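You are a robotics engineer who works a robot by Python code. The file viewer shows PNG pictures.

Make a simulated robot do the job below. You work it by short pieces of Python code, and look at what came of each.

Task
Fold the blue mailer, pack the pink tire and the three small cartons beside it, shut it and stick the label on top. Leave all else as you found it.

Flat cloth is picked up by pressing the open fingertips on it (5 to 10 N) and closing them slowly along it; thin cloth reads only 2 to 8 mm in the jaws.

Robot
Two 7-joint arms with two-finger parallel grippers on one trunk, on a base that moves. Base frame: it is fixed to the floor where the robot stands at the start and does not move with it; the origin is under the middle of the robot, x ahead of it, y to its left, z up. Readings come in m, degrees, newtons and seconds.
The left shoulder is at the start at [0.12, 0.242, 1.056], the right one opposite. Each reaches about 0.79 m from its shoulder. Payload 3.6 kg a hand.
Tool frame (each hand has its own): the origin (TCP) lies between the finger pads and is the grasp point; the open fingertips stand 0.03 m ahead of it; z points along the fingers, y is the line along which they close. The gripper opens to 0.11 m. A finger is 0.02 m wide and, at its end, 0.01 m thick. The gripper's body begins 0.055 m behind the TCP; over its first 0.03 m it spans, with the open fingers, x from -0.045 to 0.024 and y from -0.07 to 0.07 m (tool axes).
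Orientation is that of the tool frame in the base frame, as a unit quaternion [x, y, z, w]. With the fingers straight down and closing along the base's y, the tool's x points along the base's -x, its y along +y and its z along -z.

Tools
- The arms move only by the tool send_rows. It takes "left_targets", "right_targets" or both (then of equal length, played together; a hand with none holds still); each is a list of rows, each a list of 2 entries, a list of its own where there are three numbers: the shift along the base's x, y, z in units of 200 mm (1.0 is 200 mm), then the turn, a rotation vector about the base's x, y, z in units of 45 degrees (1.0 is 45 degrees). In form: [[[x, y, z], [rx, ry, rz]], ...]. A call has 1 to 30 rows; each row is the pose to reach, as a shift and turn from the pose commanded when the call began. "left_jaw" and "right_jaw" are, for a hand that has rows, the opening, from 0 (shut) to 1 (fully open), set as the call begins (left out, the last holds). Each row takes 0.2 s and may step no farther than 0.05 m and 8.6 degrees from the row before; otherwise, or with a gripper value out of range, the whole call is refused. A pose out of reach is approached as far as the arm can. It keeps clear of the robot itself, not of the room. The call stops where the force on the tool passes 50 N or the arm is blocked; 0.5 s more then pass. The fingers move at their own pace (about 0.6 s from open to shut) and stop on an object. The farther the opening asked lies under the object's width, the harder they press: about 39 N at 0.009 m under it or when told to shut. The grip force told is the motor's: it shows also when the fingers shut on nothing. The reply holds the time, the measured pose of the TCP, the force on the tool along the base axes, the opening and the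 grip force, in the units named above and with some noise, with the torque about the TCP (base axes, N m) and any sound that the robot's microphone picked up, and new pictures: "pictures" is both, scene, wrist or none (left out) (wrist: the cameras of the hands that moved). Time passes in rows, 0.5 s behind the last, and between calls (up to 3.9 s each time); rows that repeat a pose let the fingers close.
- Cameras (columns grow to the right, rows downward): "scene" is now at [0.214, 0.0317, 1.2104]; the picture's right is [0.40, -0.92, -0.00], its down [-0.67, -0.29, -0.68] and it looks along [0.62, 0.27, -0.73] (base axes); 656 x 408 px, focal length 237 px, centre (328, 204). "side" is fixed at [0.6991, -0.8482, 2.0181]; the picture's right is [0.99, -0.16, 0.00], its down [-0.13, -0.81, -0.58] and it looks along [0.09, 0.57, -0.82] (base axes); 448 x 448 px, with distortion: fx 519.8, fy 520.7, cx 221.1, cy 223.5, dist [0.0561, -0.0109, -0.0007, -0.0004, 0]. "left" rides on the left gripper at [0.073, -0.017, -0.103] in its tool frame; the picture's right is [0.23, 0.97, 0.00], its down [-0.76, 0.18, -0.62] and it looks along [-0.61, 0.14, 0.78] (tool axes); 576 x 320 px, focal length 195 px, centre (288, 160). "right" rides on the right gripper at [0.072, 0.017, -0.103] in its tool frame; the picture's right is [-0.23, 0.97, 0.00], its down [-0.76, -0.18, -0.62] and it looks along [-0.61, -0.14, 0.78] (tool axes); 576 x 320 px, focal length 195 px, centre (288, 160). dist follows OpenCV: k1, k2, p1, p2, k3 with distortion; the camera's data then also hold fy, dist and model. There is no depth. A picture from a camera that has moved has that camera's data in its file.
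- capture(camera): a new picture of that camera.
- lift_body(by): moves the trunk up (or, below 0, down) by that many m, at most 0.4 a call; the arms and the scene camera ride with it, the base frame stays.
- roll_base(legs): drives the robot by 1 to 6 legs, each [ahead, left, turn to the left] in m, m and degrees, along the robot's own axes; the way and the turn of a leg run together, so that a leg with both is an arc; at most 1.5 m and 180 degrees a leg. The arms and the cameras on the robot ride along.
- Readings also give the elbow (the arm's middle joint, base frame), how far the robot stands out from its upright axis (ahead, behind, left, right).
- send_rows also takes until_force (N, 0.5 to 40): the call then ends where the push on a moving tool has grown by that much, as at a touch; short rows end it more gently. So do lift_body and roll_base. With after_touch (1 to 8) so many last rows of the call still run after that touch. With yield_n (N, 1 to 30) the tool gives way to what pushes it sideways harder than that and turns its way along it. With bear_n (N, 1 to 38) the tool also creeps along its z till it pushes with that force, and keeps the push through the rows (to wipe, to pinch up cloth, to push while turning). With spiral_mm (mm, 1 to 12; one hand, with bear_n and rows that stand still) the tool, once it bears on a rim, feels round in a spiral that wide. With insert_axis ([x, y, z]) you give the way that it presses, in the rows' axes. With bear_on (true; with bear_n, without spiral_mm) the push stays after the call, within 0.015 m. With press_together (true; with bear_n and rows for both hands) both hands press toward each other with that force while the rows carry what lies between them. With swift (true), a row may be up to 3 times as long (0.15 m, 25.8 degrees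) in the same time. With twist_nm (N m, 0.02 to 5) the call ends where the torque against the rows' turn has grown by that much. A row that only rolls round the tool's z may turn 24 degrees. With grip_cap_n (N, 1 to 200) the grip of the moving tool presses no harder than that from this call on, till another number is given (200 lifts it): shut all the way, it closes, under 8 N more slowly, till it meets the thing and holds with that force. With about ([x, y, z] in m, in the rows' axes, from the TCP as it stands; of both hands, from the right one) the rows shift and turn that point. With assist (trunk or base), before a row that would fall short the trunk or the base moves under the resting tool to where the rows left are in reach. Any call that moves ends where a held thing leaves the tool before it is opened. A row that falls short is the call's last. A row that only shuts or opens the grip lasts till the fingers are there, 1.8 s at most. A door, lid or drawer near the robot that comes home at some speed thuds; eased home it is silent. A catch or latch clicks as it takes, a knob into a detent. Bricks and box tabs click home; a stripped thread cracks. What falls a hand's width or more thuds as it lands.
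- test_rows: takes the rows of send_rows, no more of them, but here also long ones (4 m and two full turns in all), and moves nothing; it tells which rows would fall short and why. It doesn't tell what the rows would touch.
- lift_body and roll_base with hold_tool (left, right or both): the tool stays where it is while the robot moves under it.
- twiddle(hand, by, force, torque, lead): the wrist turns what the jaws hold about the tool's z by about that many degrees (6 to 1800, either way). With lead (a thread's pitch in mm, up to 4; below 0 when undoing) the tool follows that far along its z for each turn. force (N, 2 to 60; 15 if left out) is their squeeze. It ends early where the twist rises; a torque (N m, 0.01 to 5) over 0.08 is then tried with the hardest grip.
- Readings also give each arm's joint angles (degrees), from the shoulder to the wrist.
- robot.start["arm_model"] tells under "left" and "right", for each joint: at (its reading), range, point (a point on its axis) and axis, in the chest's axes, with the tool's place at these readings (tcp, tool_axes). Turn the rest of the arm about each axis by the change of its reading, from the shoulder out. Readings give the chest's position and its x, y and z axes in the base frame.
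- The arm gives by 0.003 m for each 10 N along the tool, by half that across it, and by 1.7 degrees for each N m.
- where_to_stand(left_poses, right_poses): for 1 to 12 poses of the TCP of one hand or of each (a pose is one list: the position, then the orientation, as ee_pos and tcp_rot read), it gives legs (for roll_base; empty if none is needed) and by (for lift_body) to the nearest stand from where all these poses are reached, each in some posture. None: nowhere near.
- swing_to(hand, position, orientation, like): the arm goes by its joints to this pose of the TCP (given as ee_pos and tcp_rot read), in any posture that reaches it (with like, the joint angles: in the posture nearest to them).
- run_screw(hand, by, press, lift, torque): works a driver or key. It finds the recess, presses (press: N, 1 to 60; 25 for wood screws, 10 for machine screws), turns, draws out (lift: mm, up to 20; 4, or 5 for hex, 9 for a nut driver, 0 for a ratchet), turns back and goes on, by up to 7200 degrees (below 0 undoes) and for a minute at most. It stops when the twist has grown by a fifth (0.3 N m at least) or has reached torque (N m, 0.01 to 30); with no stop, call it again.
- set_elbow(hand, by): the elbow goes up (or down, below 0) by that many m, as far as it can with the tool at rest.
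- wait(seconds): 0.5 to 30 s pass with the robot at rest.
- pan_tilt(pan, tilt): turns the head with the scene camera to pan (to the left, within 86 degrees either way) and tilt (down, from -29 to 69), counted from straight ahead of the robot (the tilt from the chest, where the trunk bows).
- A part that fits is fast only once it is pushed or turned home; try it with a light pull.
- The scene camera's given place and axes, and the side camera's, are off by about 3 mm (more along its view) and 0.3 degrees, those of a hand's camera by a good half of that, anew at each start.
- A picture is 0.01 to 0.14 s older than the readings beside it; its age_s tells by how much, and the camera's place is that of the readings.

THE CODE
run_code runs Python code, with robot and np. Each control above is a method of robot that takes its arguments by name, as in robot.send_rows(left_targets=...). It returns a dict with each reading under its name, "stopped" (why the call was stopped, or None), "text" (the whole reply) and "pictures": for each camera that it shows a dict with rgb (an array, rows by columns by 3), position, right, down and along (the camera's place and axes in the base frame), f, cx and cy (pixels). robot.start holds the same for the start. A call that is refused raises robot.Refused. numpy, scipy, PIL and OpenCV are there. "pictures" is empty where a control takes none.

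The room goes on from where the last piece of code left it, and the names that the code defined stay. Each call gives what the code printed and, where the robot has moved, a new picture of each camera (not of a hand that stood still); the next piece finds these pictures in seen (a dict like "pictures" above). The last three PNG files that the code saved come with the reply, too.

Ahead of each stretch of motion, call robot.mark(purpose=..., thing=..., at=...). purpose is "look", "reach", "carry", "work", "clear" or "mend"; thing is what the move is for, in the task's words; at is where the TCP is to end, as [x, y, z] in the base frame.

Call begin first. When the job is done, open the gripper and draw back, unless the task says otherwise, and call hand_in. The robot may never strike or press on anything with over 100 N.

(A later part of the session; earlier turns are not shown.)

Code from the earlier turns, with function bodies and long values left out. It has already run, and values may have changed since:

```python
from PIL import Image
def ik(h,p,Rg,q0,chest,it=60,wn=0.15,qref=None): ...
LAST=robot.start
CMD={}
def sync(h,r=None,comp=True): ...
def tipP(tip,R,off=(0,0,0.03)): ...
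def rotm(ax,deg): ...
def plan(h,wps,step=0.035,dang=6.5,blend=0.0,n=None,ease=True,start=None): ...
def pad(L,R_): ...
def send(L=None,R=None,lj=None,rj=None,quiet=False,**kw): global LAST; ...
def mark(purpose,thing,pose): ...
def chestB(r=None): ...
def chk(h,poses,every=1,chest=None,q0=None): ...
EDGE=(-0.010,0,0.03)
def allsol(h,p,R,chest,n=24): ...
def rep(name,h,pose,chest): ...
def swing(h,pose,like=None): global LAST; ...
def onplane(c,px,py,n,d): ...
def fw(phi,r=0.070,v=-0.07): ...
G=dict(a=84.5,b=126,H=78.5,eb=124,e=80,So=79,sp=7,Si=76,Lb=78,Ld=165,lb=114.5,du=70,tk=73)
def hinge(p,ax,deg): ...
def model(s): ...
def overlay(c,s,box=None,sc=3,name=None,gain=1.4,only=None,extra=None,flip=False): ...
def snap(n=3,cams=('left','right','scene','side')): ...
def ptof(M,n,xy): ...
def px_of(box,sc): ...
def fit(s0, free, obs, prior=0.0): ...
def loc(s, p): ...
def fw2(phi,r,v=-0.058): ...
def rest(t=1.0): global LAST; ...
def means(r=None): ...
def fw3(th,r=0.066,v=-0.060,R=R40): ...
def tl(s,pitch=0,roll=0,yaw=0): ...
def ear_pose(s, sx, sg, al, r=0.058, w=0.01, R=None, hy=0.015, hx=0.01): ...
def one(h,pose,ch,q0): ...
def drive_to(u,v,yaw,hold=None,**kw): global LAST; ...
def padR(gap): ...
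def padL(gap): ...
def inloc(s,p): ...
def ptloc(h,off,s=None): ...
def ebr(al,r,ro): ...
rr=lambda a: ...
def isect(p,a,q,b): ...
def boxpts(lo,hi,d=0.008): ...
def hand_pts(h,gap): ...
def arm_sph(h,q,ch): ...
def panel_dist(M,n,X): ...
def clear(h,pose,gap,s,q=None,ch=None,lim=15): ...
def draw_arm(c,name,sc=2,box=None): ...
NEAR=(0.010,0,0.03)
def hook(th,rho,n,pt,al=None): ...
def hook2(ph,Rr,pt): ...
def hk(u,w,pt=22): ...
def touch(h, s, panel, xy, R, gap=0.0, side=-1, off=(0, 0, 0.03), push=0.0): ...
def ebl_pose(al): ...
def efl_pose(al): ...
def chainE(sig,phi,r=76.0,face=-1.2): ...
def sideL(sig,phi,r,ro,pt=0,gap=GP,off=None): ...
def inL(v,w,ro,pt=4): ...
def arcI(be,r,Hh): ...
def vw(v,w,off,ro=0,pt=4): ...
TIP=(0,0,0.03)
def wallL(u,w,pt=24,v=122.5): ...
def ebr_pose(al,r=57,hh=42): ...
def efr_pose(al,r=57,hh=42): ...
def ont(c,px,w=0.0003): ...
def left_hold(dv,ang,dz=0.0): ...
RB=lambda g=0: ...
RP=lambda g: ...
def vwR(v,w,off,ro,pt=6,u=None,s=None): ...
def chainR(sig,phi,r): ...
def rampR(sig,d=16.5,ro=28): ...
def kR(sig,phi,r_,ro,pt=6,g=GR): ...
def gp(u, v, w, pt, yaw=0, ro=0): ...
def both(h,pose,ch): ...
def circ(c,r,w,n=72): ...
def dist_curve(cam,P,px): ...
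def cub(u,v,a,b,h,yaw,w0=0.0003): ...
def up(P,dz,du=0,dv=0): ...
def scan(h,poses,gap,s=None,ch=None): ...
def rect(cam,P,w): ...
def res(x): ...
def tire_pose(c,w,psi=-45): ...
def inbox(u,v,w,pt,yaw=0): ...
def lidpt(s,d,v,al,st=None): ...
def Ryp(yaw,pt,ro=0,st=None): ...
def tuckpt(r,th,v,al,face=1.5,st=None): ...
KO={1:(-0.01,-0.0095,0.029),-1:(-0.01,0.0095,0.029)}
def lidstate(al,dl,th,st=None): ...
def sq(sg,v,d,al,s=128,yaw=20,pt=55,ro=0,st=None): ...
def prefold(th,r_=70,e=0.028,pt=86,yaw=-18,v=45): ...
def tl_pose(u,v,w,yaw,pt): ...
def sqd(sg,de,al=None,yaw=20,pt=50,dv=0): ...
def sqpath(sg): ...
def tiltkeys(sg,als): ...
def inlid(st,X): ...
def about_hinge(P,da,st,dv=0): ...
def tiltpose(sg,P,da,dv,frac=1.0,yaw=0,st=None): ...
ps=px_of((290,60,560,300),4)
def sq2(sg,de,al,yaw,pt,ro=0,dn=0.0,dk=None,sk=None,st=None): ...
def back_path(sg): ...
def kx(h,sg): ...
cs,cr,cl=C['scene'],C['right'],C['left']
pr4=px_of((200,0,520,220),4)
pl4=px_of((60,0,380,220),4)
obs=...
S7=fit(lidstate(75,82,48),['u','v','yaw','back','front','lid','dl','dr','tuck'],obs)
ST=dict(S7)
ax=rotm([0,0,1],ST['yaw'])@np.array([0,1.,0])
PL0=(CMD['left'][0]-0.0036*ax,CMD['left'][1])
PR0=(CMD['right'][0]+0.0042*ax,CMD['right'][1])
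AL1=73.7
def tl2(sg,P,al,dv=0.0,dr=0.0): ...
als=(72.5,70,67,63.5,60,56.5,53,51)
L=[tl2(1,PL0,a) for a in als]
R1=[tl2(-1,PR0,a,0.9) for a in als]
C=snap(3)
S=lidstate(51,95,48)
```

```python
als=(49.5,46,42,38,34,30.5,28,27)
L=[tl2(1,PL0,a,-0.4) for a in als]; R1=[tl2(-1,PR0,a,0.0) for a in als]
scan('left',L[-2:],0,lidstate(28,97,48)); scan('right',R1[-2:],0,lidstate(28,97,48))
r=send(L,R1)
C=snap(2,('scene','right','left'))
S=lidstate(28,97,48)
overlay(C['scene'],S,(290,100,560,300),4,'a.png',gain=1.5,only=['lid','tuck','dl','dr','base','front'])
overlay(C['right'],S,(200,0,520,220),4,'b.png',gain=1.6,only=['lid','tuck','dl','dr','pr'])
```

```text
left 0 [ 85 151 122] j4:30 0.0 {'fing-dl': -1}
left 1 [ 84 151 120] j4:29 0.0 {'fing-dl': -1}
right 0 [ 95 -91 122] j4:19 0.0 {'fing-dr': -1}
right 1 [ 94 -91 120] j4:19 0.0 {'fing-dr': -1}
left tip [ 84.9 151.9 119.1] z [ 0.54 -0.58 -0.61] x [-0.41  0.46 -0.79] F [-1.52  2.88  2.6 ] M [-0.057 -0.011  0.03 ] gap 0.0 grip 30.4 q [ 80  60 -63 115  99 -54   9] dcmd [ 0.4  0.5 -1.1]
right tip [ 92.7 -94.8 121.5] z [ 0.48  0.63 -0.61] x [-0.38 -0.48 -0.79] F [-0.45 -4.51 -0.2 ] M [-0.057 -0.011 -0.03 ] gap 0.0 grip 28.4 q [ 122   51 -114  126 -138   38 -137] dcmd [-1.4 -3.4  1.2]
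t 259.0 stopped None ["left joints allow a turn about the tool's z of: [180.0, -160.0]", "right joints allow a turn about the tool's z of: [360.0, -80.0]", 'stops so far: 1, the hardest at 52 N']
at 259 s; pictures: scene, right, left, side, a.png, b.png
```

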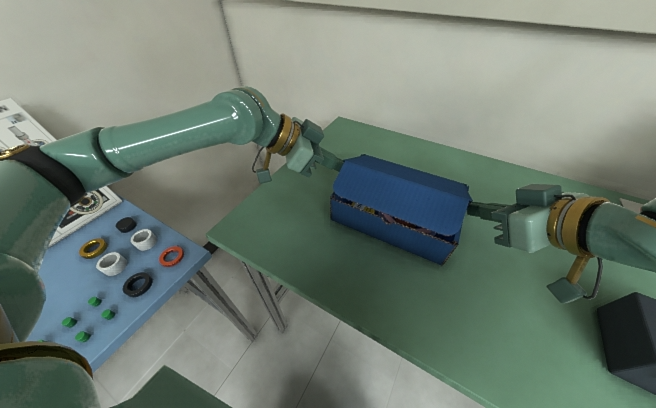

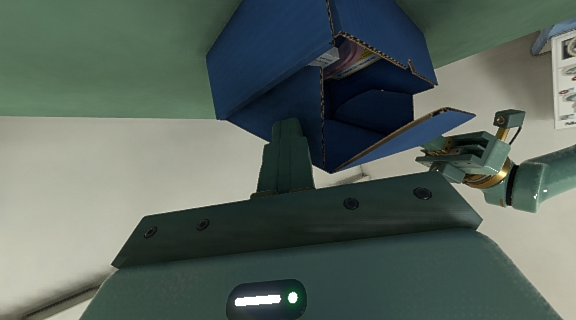

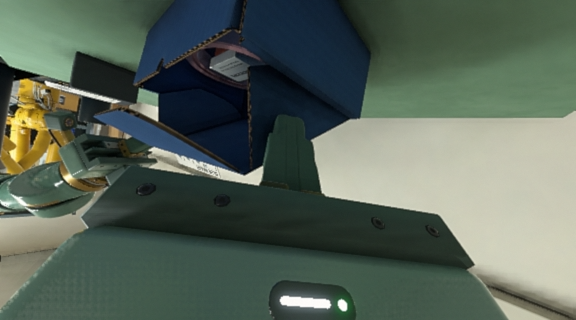

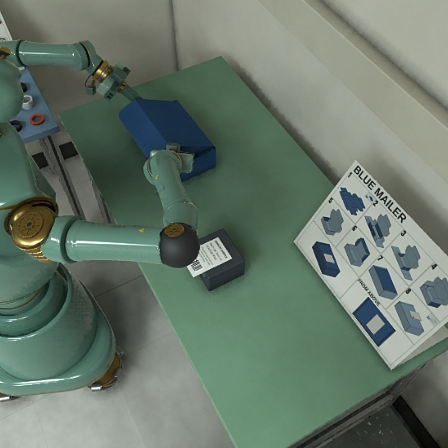

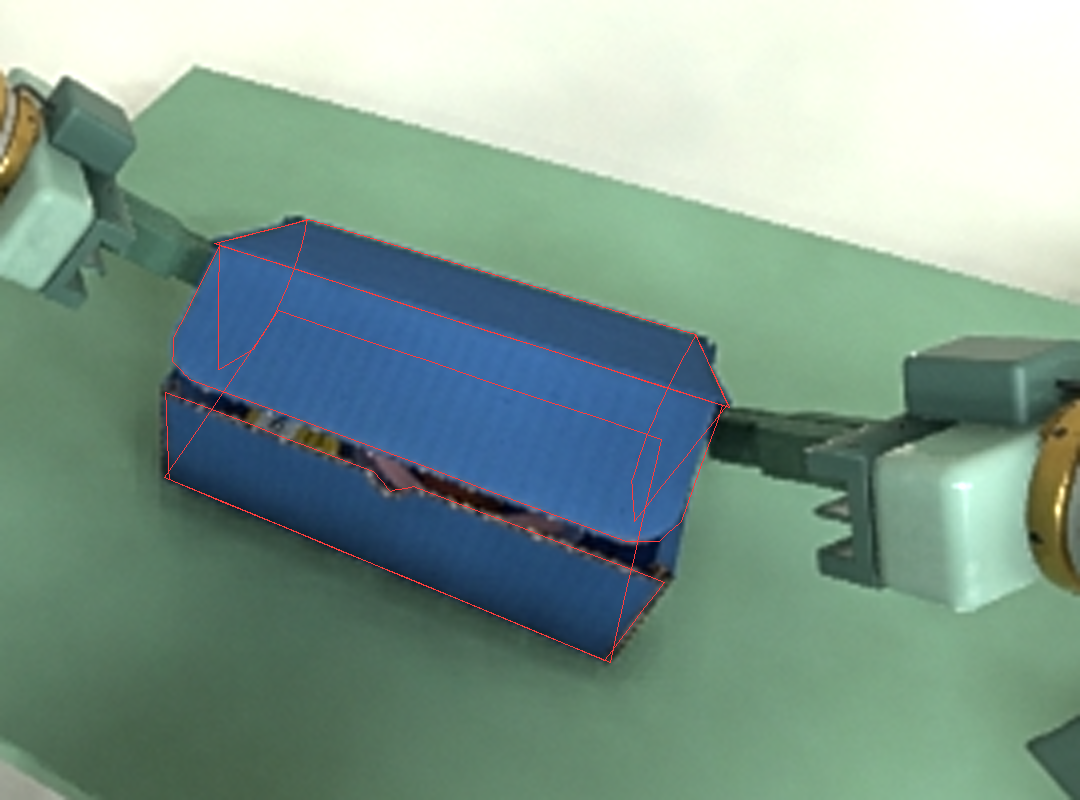

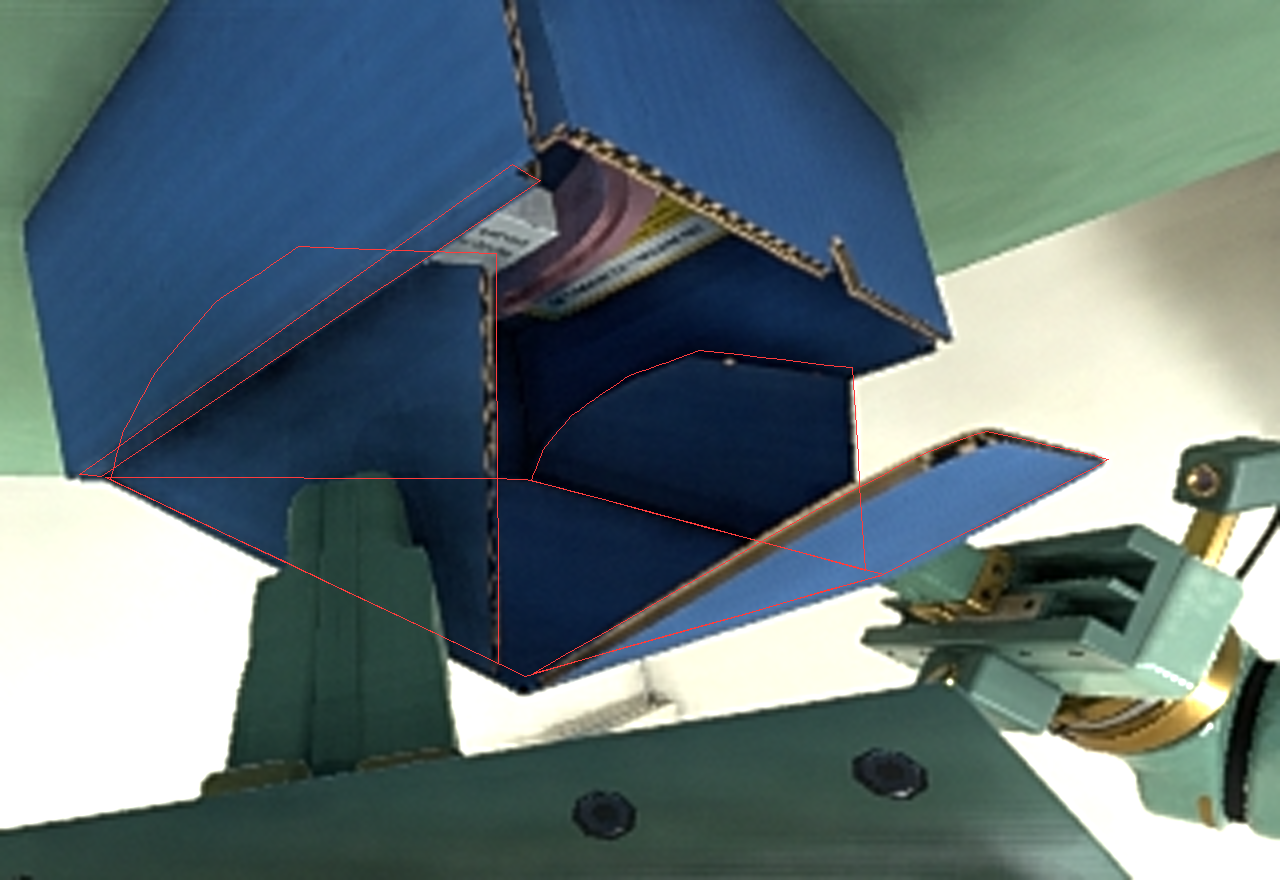

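```python
ax=rotm([0,0,1],ST['yaw'])@np.array([0,1.,0])
L=[(CMD['left'][0]+d*ax,CMD['left'][1]) for d in (0.001,0.002,0.003,0.0045,0.007)]
R1=[(CMD['right'][0]-d*ax,CMD['right'][1]) for d in (0.001,0.002,0.003,0.0045,0.007)]
mark('clear','the lid\'s dust flaps',R1[-1])
r=send(L,R1)
C=snap(3)
S=lidstate(38,88,48)
overlay(C['scene'],S,(290,100,560,300),4,'a.png',gain=1.5,only=['lid','tuck','dl','dr','base','front'])
overlay(C['right'],S,(200,0,520,220),4,'b.png',gain=1.6,only=['lid','tuck','dl','dr','pr','front'])
overlay(C['left'],S,(60,0,380,220),4,'c.png',gain=1.6,only=['lid','tuck','dl','dr','pl','front'])
```

```text
left tip [ 81.9 157.8 119.4] z [ 0.53 -0.58 -0.61] x [-0.41  0.46 -0.79] F [1.3  0.07 1.1 ] M [0. 0. 0.] gap 0.0 grip 30.9 q [ 80  61 -63 115 100 -54   8] dcmd [-2.3 -0.5 -0.8]
right tip [ 92.6 -98.4 121.1] z [ 0.48  0.63 -0.61] x [-0.38 -0.48 -0.79] F [ 0.03  0.09 -0.7 ] M [0.013 0.006 0.01 ] gap 0.0 grip 28.7 q [ 123   52 -114  126 -138   37 -138] dcmd [-1.7 -0.1  0.9]
t 260.6 stopped None ["left joints allow a turn about the tool's z of: [180.0, -160.0]", "right joints allow a turn about the tool's z of: [360.0, -80.0]", 'stops so far: 1, the hardest at 52 N']
at 261 s; pictures: scene, right, left, side, a.png, b.png, c.png
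```

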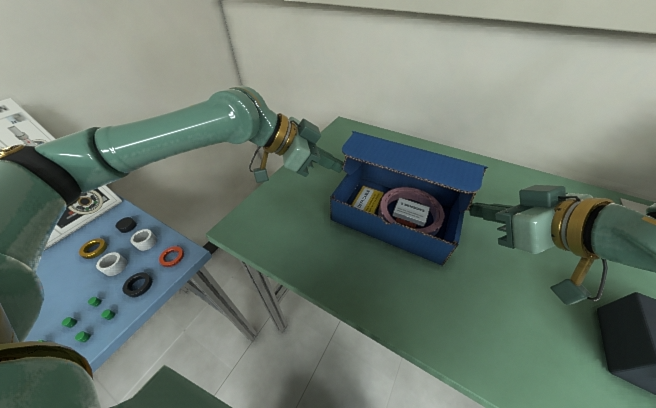

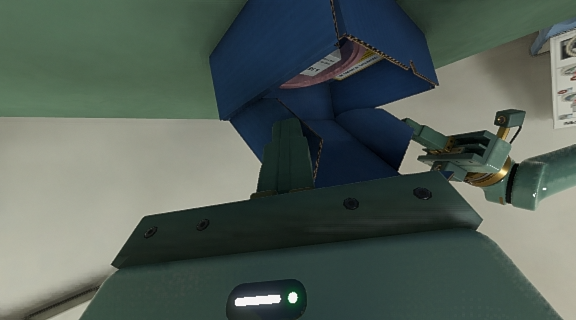

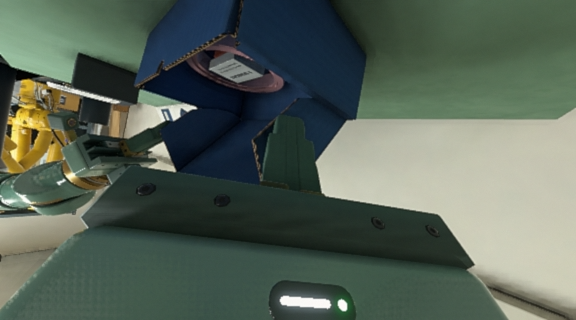

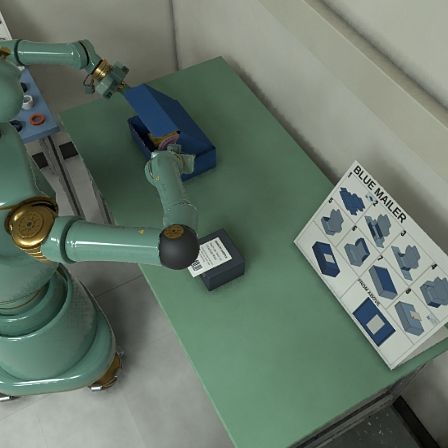

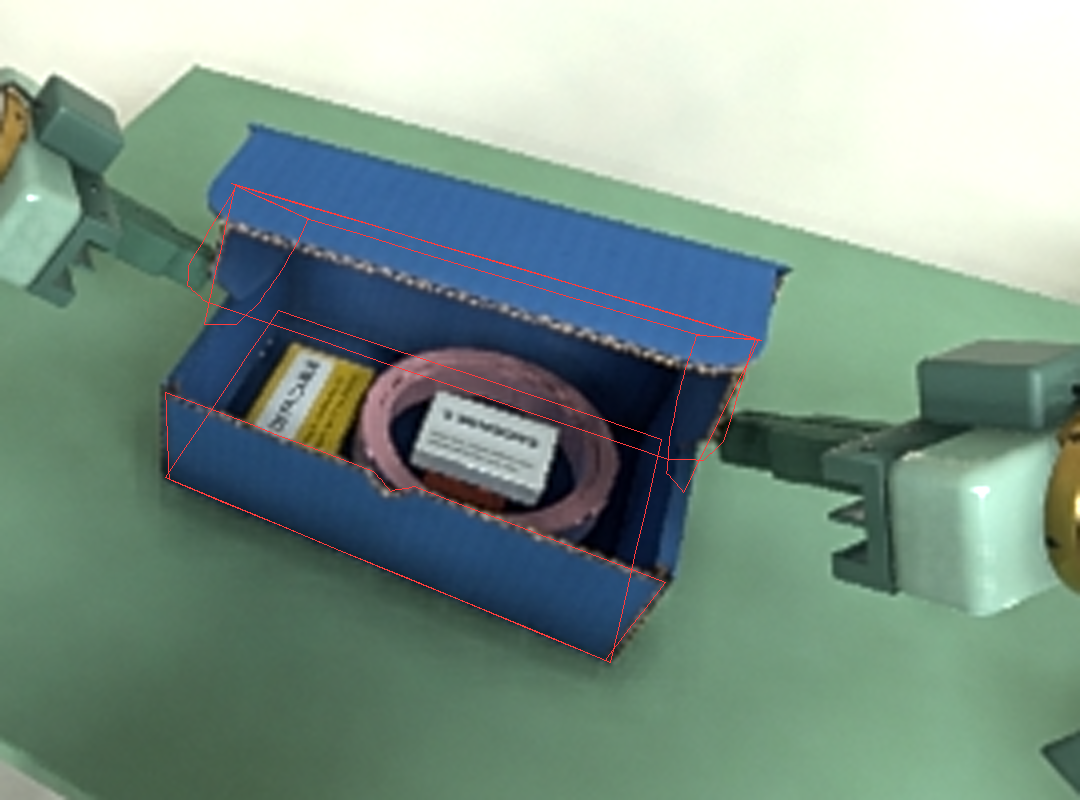

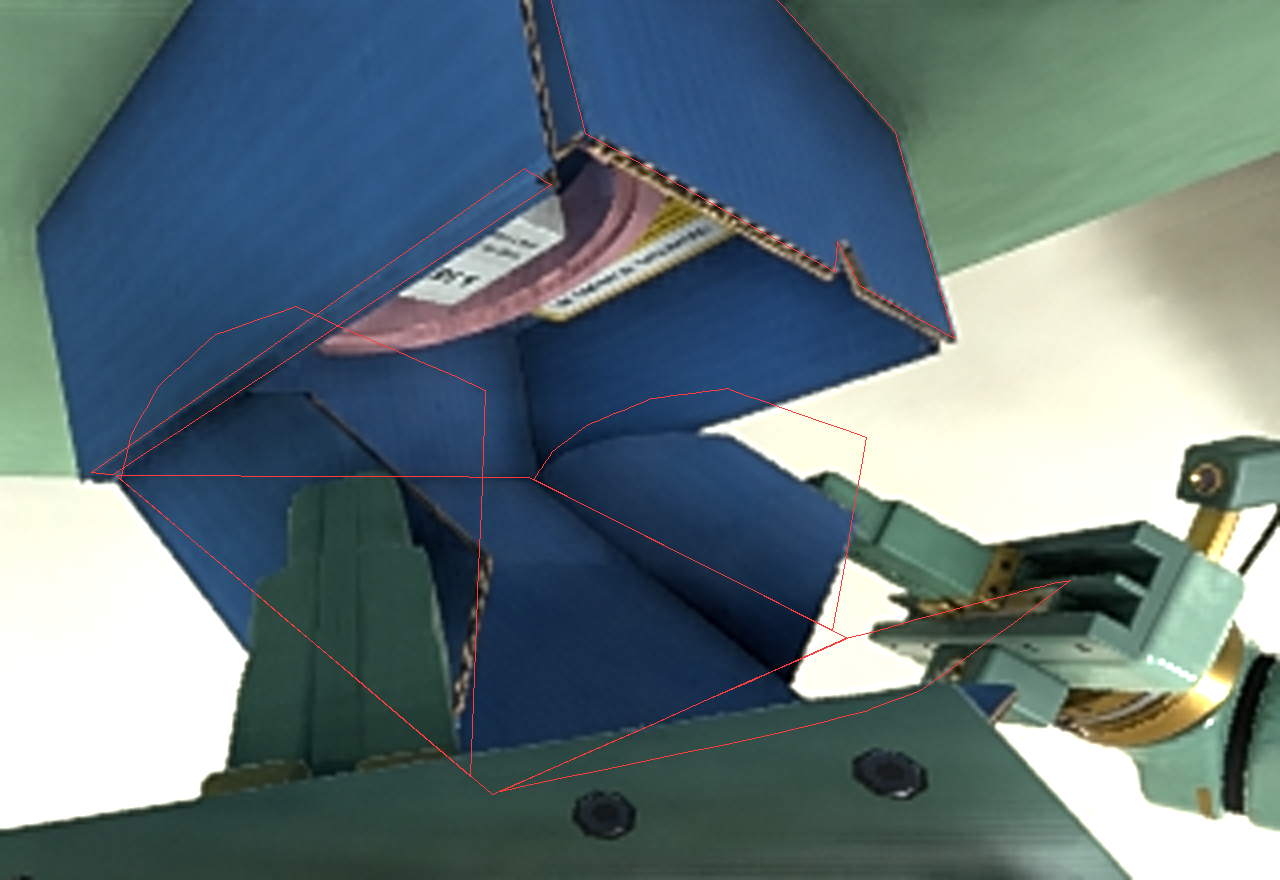

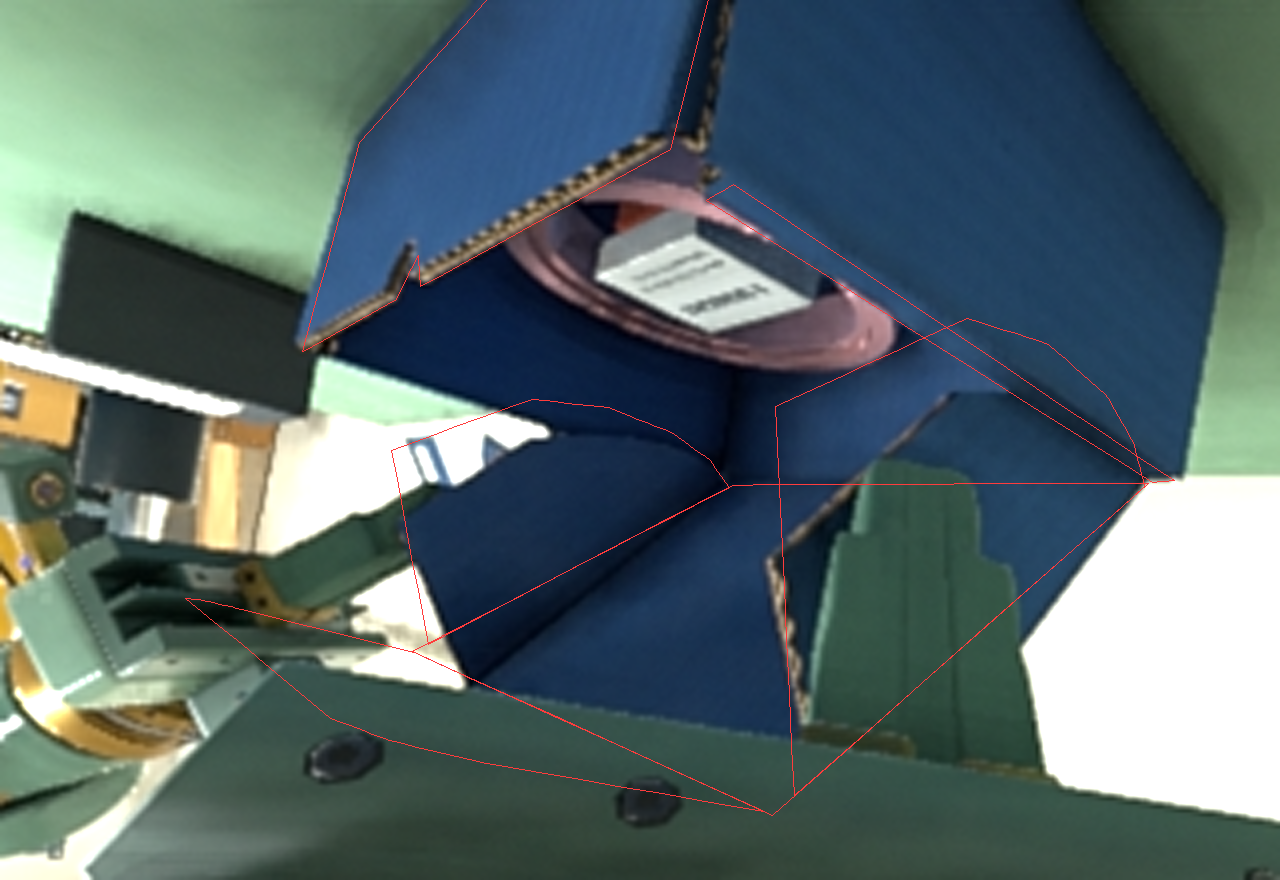

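```python
C=snap(3)
S1=lidstate(51,87.5,48)
overlay(C['scene'],S1,(150,60,520,340),3,'a.png',only=['lid','tuck','dl','dr','front'])
overlay(C['side'],S1,(120,40,330,250),5,'b.png',only=['lid','tuck','dl','dr','front'])
im=Image.new('RGB',(1152,1280)); im.paste(overlay(C['left'],S1,None,2,only=['lid','tuck','dl','dr','front']),(0,0)); im.paste(overlay(C['right'],S1,None,2,only=['lid','tuck','dl','dr','front']),(0,640)); im.save('c.png')
```

```text
at 261 s; pictures: a.png, b.png, c.png
```

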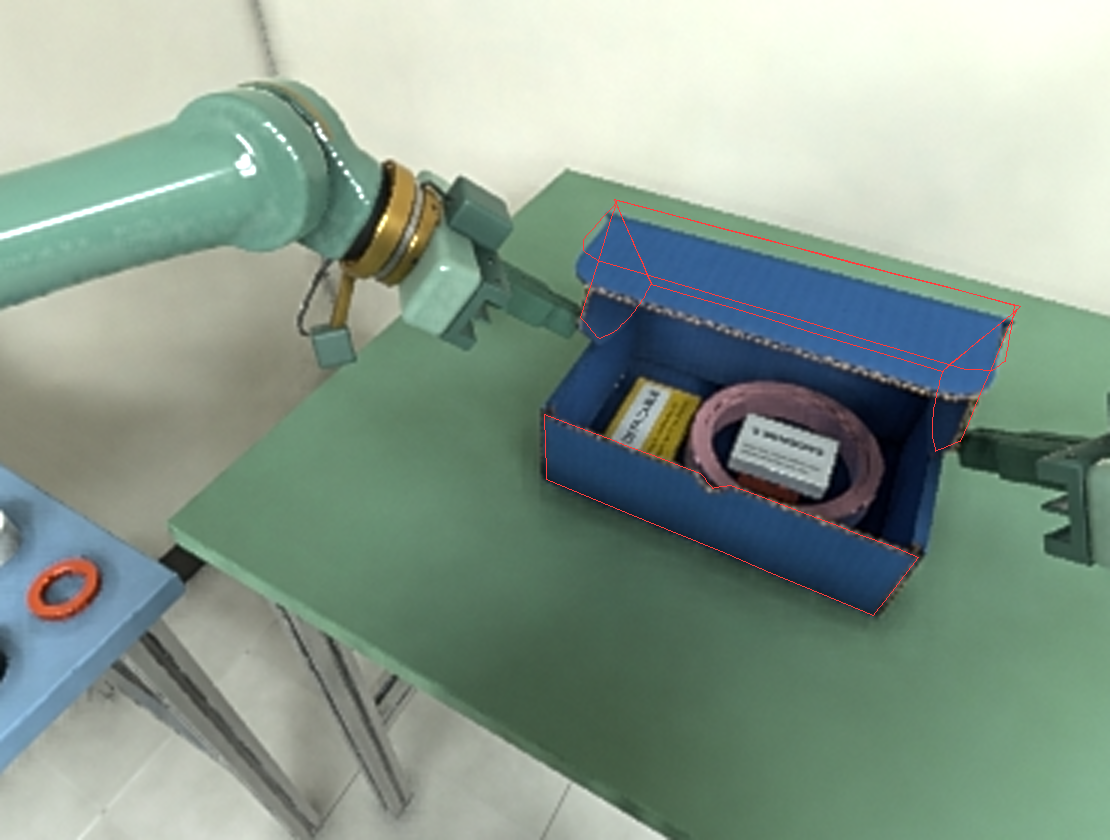

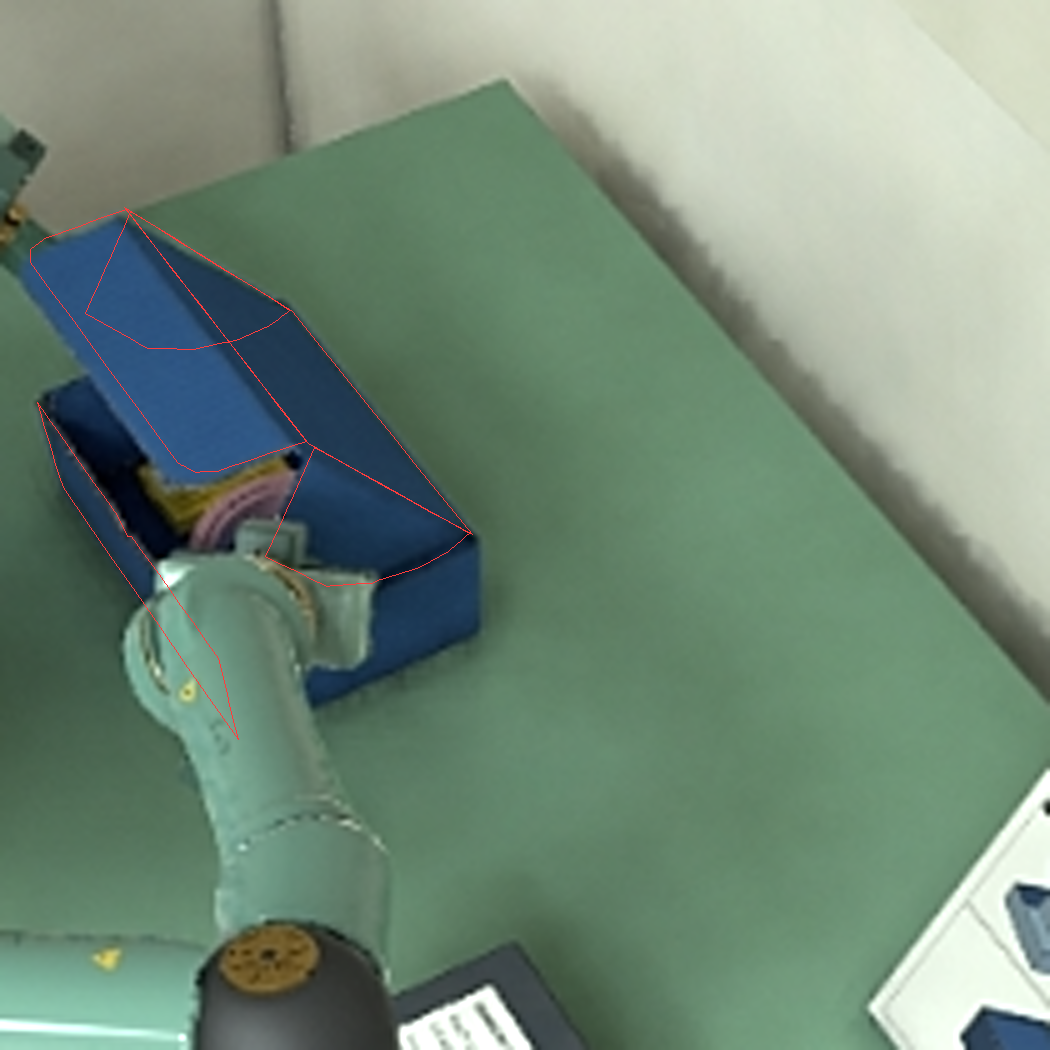

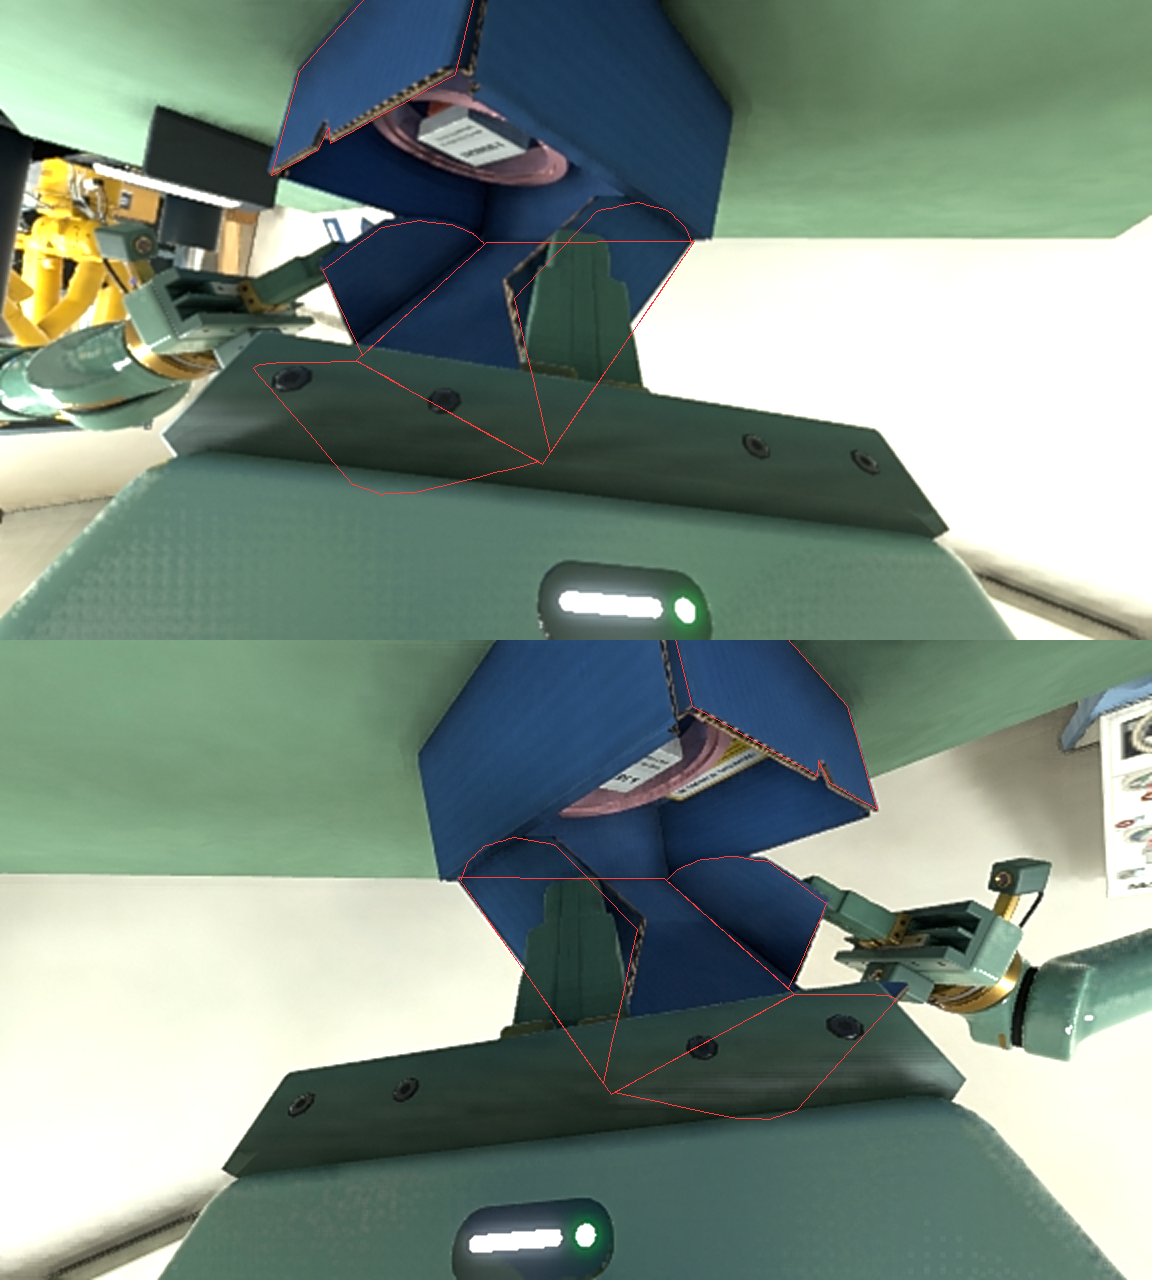

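```python
print(G)
ps=px_of((150,60,520,340),3); pd=px_of((120,40,330,250),5)
x2=G['a']+G['Lb']+G['Ld']; x3=x2+G['tk']
obs=[(C['scene'],ps(611,213),'lid',(x2,G['lb'])),(C['scene'],ps(1010,321),'lid',(x2,-G['lb'])),
     (C['scene'],ps(700,318),'tuck',(x3,90),(x3,-90)),(C['scene'],ps(900,382),'tuck',(x3,90),(x3,-90)),
     (C['side'],pd(122,217),'lid',(x2,G['lb'])),(C['side'],pd(296,450),'lid',(x2,-G['lb'])),
     (C['side'],pd(90,374),'tuck',(x3,90),(x3,-90))]
S1=fit(lidstate(48,87.5,48),['lid','tuck'],obs); print('alpha',180-S1['back']-S1['lid'])
overlay(C['scene'],S1,(150,60,520,340),3,'a.png',only=['lid','tuck','dl','dr','front'])
overlay(C['side'],S1,(120,40,330,250),5,'b.png',only=['lid','tuck','dl','dr','front'])
```

```text
{'a': 84.5, 'b': 126, 'H': 78.5, 'eb': 123.3, 'e': 78.5, 'So': 79, 'sp': 7, 'Si': 76, 'Lb': 78, 'Ld': 165, 'lb': 114.5, 'du': 70, 'tk': 70}
{'lid': 44.1, 'tuck': 51.5} res [-0.5 -0.3  1.5  0.1 -0.4  0.3 -1.2  0.1  0.6  1.   0.1]
alpha 48.21293863143592
at 261 s; pictures: a.png, b.png
```

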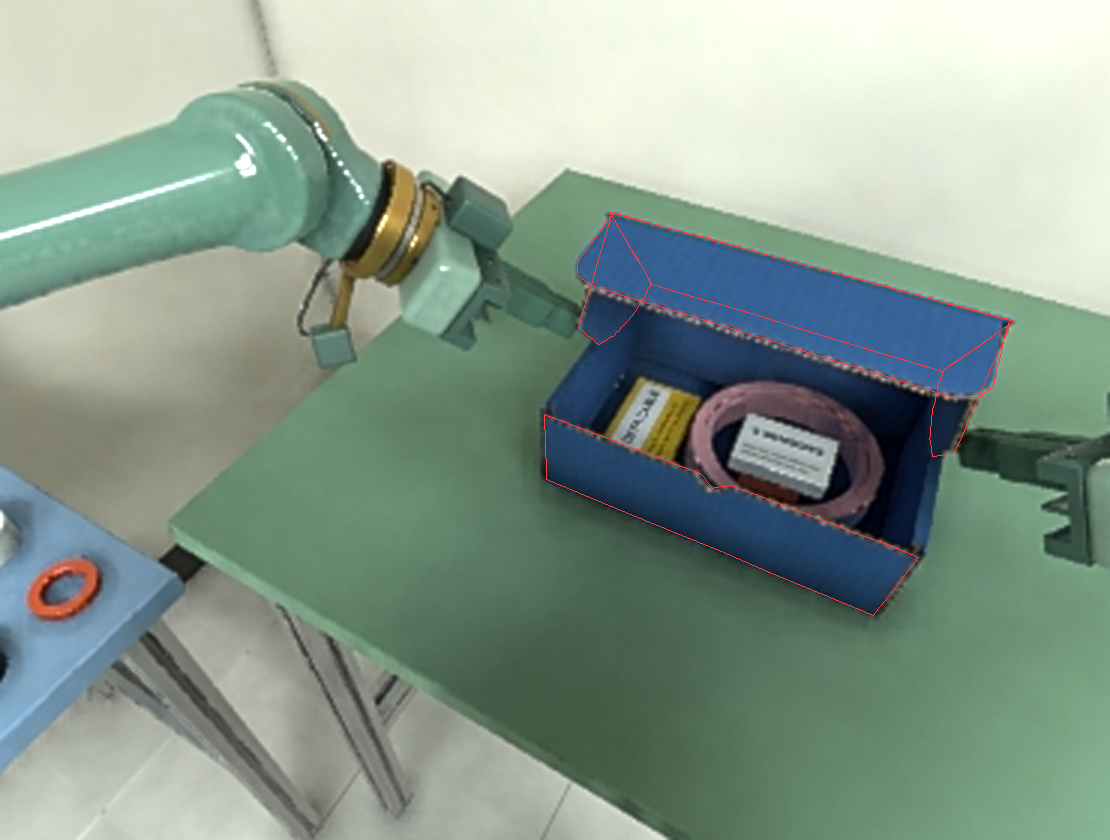

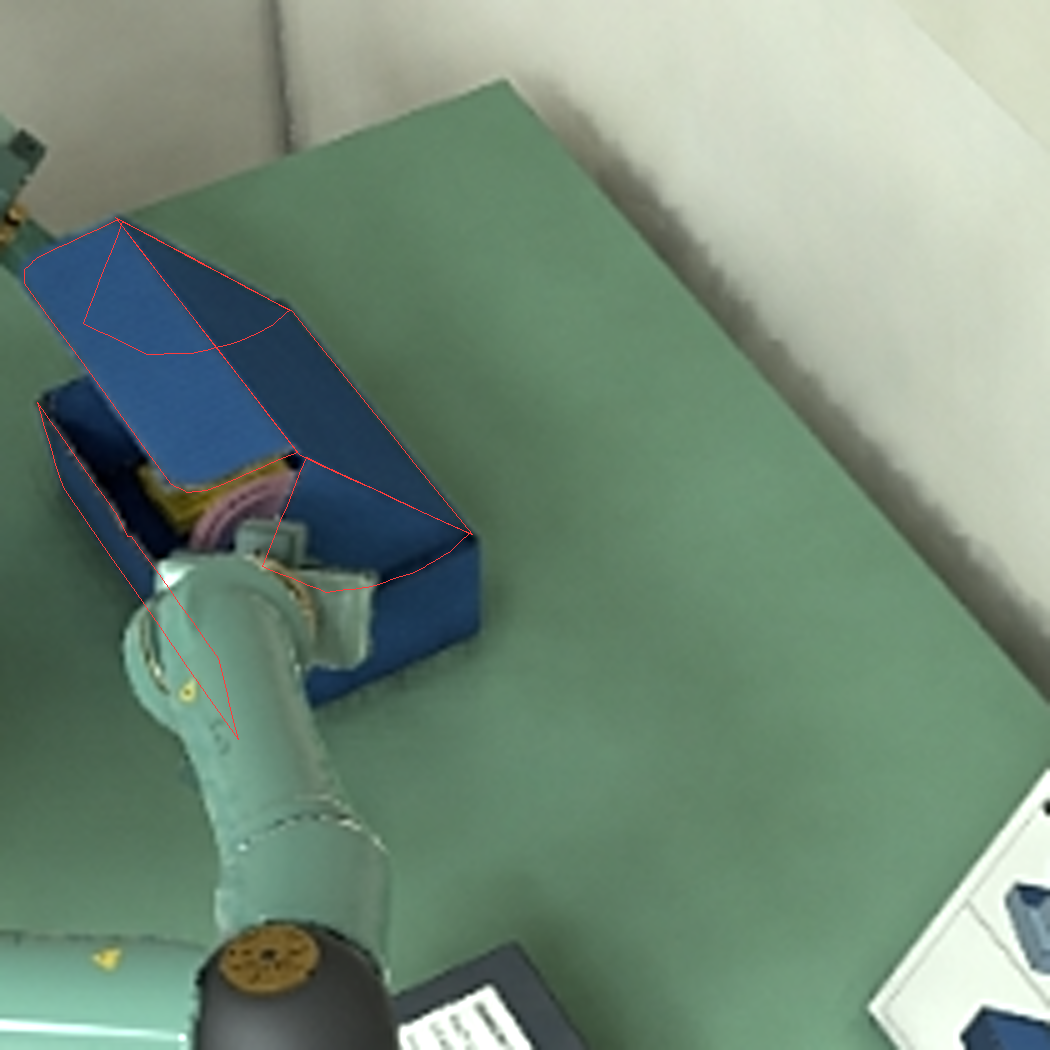

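```python
ST=dict(S1)
for h in ('left','right'): print(h,ptloc(h,TIP),np.round(LAST[h+'_ft_force'],1))
ch=chestB()
for yaw,pt,ro in [(-50,30,0),(-60,25,0),(-70,25,0),(-80,25,0),(-90,25,0),(-70,15,0),(-90,15,0),(-50,15,0),(-70,35,0),(-90,35,0)]:
    o=[]
    for al in (48,28,0):
        st=lidstate(al,88,52 if al>20 else 88)
        P=touch('left',st,'lid',(G['a']+G['Lb']+90,55),Ryp(yaw,pt,ro))
        o.append((one('left',P,ch,LAST['left_joint angles']),clear('left',P,0,st)))
    print(yaw,pt,o)
for yaw,pt in [(0,10),(0,20),(0,30),(15,20),(-15,20),(20,30)]:
    o=[]
    for al,th,r in ((28,52,55),(28,80,48),(28,102,42),(21,102,40)):
        st=lidstate(al,88,th)
        P=touch('right',st,'tuck',(G['a']+G['Lb']+165+r,-25),Ryp(yaw,pt),off=EDGE)
        o.append((one('right',P,ch,LAST['right_joint angles']),clear('right',P,0,st)))
    print(yaw,pt,o)
```

```text
left [-34.  127.3 119.1] [1.2 0.5 1.1]
right [ -33.4 -129.1  120.8] [ 0.   0.1 -0.7]
-50 30 [('j2:52', {'body-lid': 14, 'fing-lid': 0, 'body-tuck': 14}), ('j4:50', {'fing-lid': 0}), ('j4:45', {'fing-lid': 0})]
-60 25 [('j5:45', {'fing-lid': 0}), ('j5:47', {'fing-lid': 0}), ('j4:52', {'fing-lid': 0})]
-70 25 [('j5:40', {'fing-lid': 0}), ('j5:42', {'fing-lid': 0}), ('j5:48', {'fing-lid': 0})]
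-80 25 [('j5:36', {'fing-lid': 0}), ('j5:37', {'fing-lid': 0}), ('j5:43', {'fing-lid': 0})]
-90 25 [('j5:31', {'fing-lid': 0}), ('j5:33', {'fing-lid': 0}), ('j5:38', {'fing-lid': 0})]
-70 15 [('j5:36', {'fing-lid': 0}), ('j5:38', {'fing-lid': 0}), ('j5:44', {'fing-lid': 0})]
-90 15 [('j5:31', {'fing-lid': 0}), ('j5:32', {'fing-lid': 0}), ('j5:38', {'fing-lid': 0})]
-50 15 [('j5:41', {'fing-lid': 0}), ('j5:43', {'fing-lid': 0}), ('j5:49', {'fing-lid': 0})]
-70 35 [('j5:44', {'body-lid': 9, 'fing-lid': 0, 'body-tuck': 8, 'body-dl': 14}), ('j5:45', {'fing-lid': 0}), ('j5:51', {'fing-lid': 0})]
-90 35 [('j5:32', {'body-lid': 11, 'fing-lid': 0, 'body-tuck': 13, 'body-dl': 15}), ('j5:32', {'fing-lid': 0}), ('j5:37', {'fing-lid': 0})]
0 10 [('j2:32', {'fing-tuck': 0}), ('j2:31', {'fing-tuck': 0}), ('j2:31', {'fing-tuck': 0}), ('j2:31', {'fing-tuck': 0})]
0 20 [('j2:30', {'fing-tuck': 0}), ('j2:30', {'fing-tuck': 0}), ('j2:30', {'fing-tuck': 0}), ('j2:30', {'fing-tuck': 0})]
0 30 [('j2:28', {'fing-tuck': 0}), ('j2:28', {'fing-tuck': 0}), ('j2:28', {'fing-tuck': 0}), ('j2:28', {'fing-tuck': 0})]
15 20 [('j4:33', {'fing-tuck': 0}), ('j2:35', {'fing-tuck': 0}), ('j2:34', {'fing-tuck': 0}), ('j2:34', {'fing-tuck': 0})]
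-15 20 [('j2:26', {'fing-tuck': 0}), ('j2:26', {'fing-tuck': 0}), ('j2:26', {'fing-tuck': 0}), ('j2:26', {'fing-tuck': 0})]
20 30 [('j4:24', {'fing-tuck': 0}), ('j4:27', {'fing-tuck': 0}), ('j4:29', {'fing-tuck': 0}), ('j4:29', {'fing-tuck': 0})]
at 261 s; pictures: none, as the robot has not moved
```

```python
_hp=hand_pts
def hand_pts(h,gap):
    d=_hp(h,gap); d['body']=np.vstack([d['body'],boxpts([-0.045,-0.07,-0.085],[0.024,0.07,-0.055])]); return d
from scipy.spatial import cKDTree
def hh(PL,PR,gl=0,gr=0,ch=None):
    ch=ch or chestB(); X={};S={}
    for h,P,g in (('left',PL,gl),('right',PR,gr)):
        X[h]=np.vstack(list(hand_pts(h,g).values()))@P[1].T+P[0]
        q=ik(h,P[0],P[1],LAST[h+'_joint angles'],ch)[0]; S[h]=arm_sph(h,q,ch)
    d1=cKDTree(X['left']).query(X['right'])[0].min()
    d2=min((cKDTree(X[a]).query(S[b][:,:3])[0]-S[b][:,3]).min() for a,b in (('left','right'),('right','left')))
    d3=(np.linalg.norm(S['left'][:,None,:3]-S['right'][None,:,:3],axis=2)-S['left'][:,None,3]-S['right'][None,:,3]).min()
    return [round(x*1000) for x in (d1,d2,d3)]
XL=G['a']+G['Lb']
RB=Ryp(-85,18); RA=Ryp(0,33)
def PB(al,s=82,v=15,push=0): return touch('left',lidstate(al,88,60),'lid',(XL+s,v),RB,push=push)
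def PA(al,th,r,v=-5,push=0): return touch('right',lidstate(al,88,th),'tuck',(XL+165+r,v),RA,off=EDGE,push=push)
for al in (48,38,28,21,10,0):
    st=lidstate(al,88,52 if al>22 else 90); P=PB(al); print(al,np.round(inloc(ST,P[0]+0.03*P[1][:,2])*1000),inlid(st,P[0]+0.03*P[1][:,2]),one('left',P,ch,LAST['left_joint angles']),clear('left',P,0,st,lim=30))
for al,th,r in ((28,52,56),(28,80,48),(28,102,41),(21,102,38)):
    st=lidstate(al,88,th); P=PA(al,th,r); print(al,th,np.round(inloc(ST,P[0]+P[1]@np.array(EDGE))*1000),np.round(inloc(ST,P[0]+P[1]@np.array(NEAR))*1000),one('right',P,ch,LAST['right_joint angles']),clear('right',P,0,st,lim=30),hh(PB(al),P))
```

```text
48 [ 41.  15. 148.] [ 82.  -11.6  15. ] j2:34 {'body-lid': 18, 'fing-lid': 0, 'body-tuck': 18}
38 [ 30.  15. 138.] [ 82.  -10.6  15. ] j5:36 {'body-lid': 29, 'fing-lid': 0, 'body-tuck': 29}
28 [ 20.  15. 126.] [82.  -9.3 15. ] j5:37 {'fing-lid': 0}
21 [ 14.  15. 117.] [82.  -8.3 15. ] j5:38 {'fing-lid': 0}
10 [  8.  15. 100.] [82.  -6.4 15. ] j5:40 {'fing-lid': 0}
0 [ 6. 15. 84.] [82.  -4.6 15. ] j2:42 {'fing-lid': 0}
28 52 [-111.   -5.  137.] [-127.   -5.  126.] j2:23 {'fing-tuck': 0} [72, 94, 139]
28 80 [-89.  -5. 120.] [-106.   -5.  109.] j2:23 {'fing-tuck': 0} [51, 89, 127]
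28 102 [-71.  -5. 118.] [-88.  -5. 107.] j2:24 {'fing-tuck': 0} [33, 72, 111]
21 102 [-74.  -5. 101.] [-91.  -5.  90.] j2:23 {'fing-tuck': 0} [31, 69, 110]
at 261 s; pictures: none, as the robot has not moved
```

```python
sync('left',comp=False); sync('right',comp=False)
wl=[tl_pose(-25,160,150,-60,42),tl_pose(35,140,185,-78,26),up(PB(48),0.02,0.008,0.02),up(PB(48),0.004)]
L1=plan('left',wl,step=0.035,blend=0.03); print(len(L1)); scan('left',L1,0,ST)
L2=[PB(a) for a in (45,41,37,33,30,28)]
wr=[tl_pose(-55,-160,140,42,47),tl_pose(-125,-140,175,22,38),up(PA(28,52,56),0.025,-0.005,-0.03),up(PA(28,52,56),0.005)]
R1=plan('right',wr,step=0.035,blend=0.03); print(len(R1))
for i,P in enumerate(R1):
    al=[45,41,37,33,30,28][min(i,5)]; print(i,al,np.round(inloc(ST,P[0]+0.03*P[1][:,2])*1000),clear('right',P,0,lidstate(al,88,52),lim=20),one('right',P,ch,LAST['right_joint angles']))
```

```text
11
left 10 [162  49 152] j2:34 0.0 {'fing-lid': 2}
11
0 45 [ -40. -139.  127.] {} j4:16
1 41 [ -55. -152.  138.] {} j4:11
2 37 [ -73. -155.  149.] {} j4:8
3 33 [ -92. -149.  159.] {} j4:5
4 30 [-111. -143.  168.] {} j4:4
5 28 [-122. -128.  172.] {} j4:5
6 28 [-125. -102.  168.] {} j4:9
7 28 [-125.  -74.  164.] {} j4:16
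8 28 [-124.  -45.  157.] {} j4:23
9 28 [-121.  -16.  144.] {} j2:26
10 28 [-119.   -5.  137.] {'fing-tuck': 4} j2:24
at 261 s; pictures: none, as the robot has not moved
```

```python
mark('work','mailer lid (press it down)',PB(42))
r=send(L=L1+[PB(46),PB(44),PB(42)])
C=snap(2)
S2=lidstate(42,87.5,51.5)
overlay(C['scene'],S2,(150,20,520,300),3,'a.png',only=['lid','tuck','dl','dr','front'])
overlay(C['side'],S2,(100,20,330,250),4,'b.png',only=['lid','tuck','dl','dr','front'])
```

```text
left tip [154.4  46.9 143.6] z [ 0.04 -0.31 -0.95] x [-0.12  0.94 -0.31] F [ 0.46 -0.49  3.4 ] M [ 0.003  0.009 -0.01 ] gap 0.0 grip 30.9 q [ 107   14  -75   61  131 -110   -7] dcmd [ 0.2 -1.4  0.8]
right tip [ 92.6 -98.6 120.9] z [ 0.48  0.63 -0.61] x [-0.38 -0.48 -0.79] F [-0.51 -0.24 -0.5 ] M [ 0.021 -0.029  0.01 ] gap 0.0 grip 28.0 q [ 123   52 -114  126 -138   37 -138] dcmd [ 0.  -0.2 -0.2]
t 263.6 stopped None ["left joints allow a turn about the tool's z of: [190.0, -200.0]", 'stops so far: 1, the hardest at 52 N']
at 264 s; pictures: scene, left, side, a.png, b.png
```

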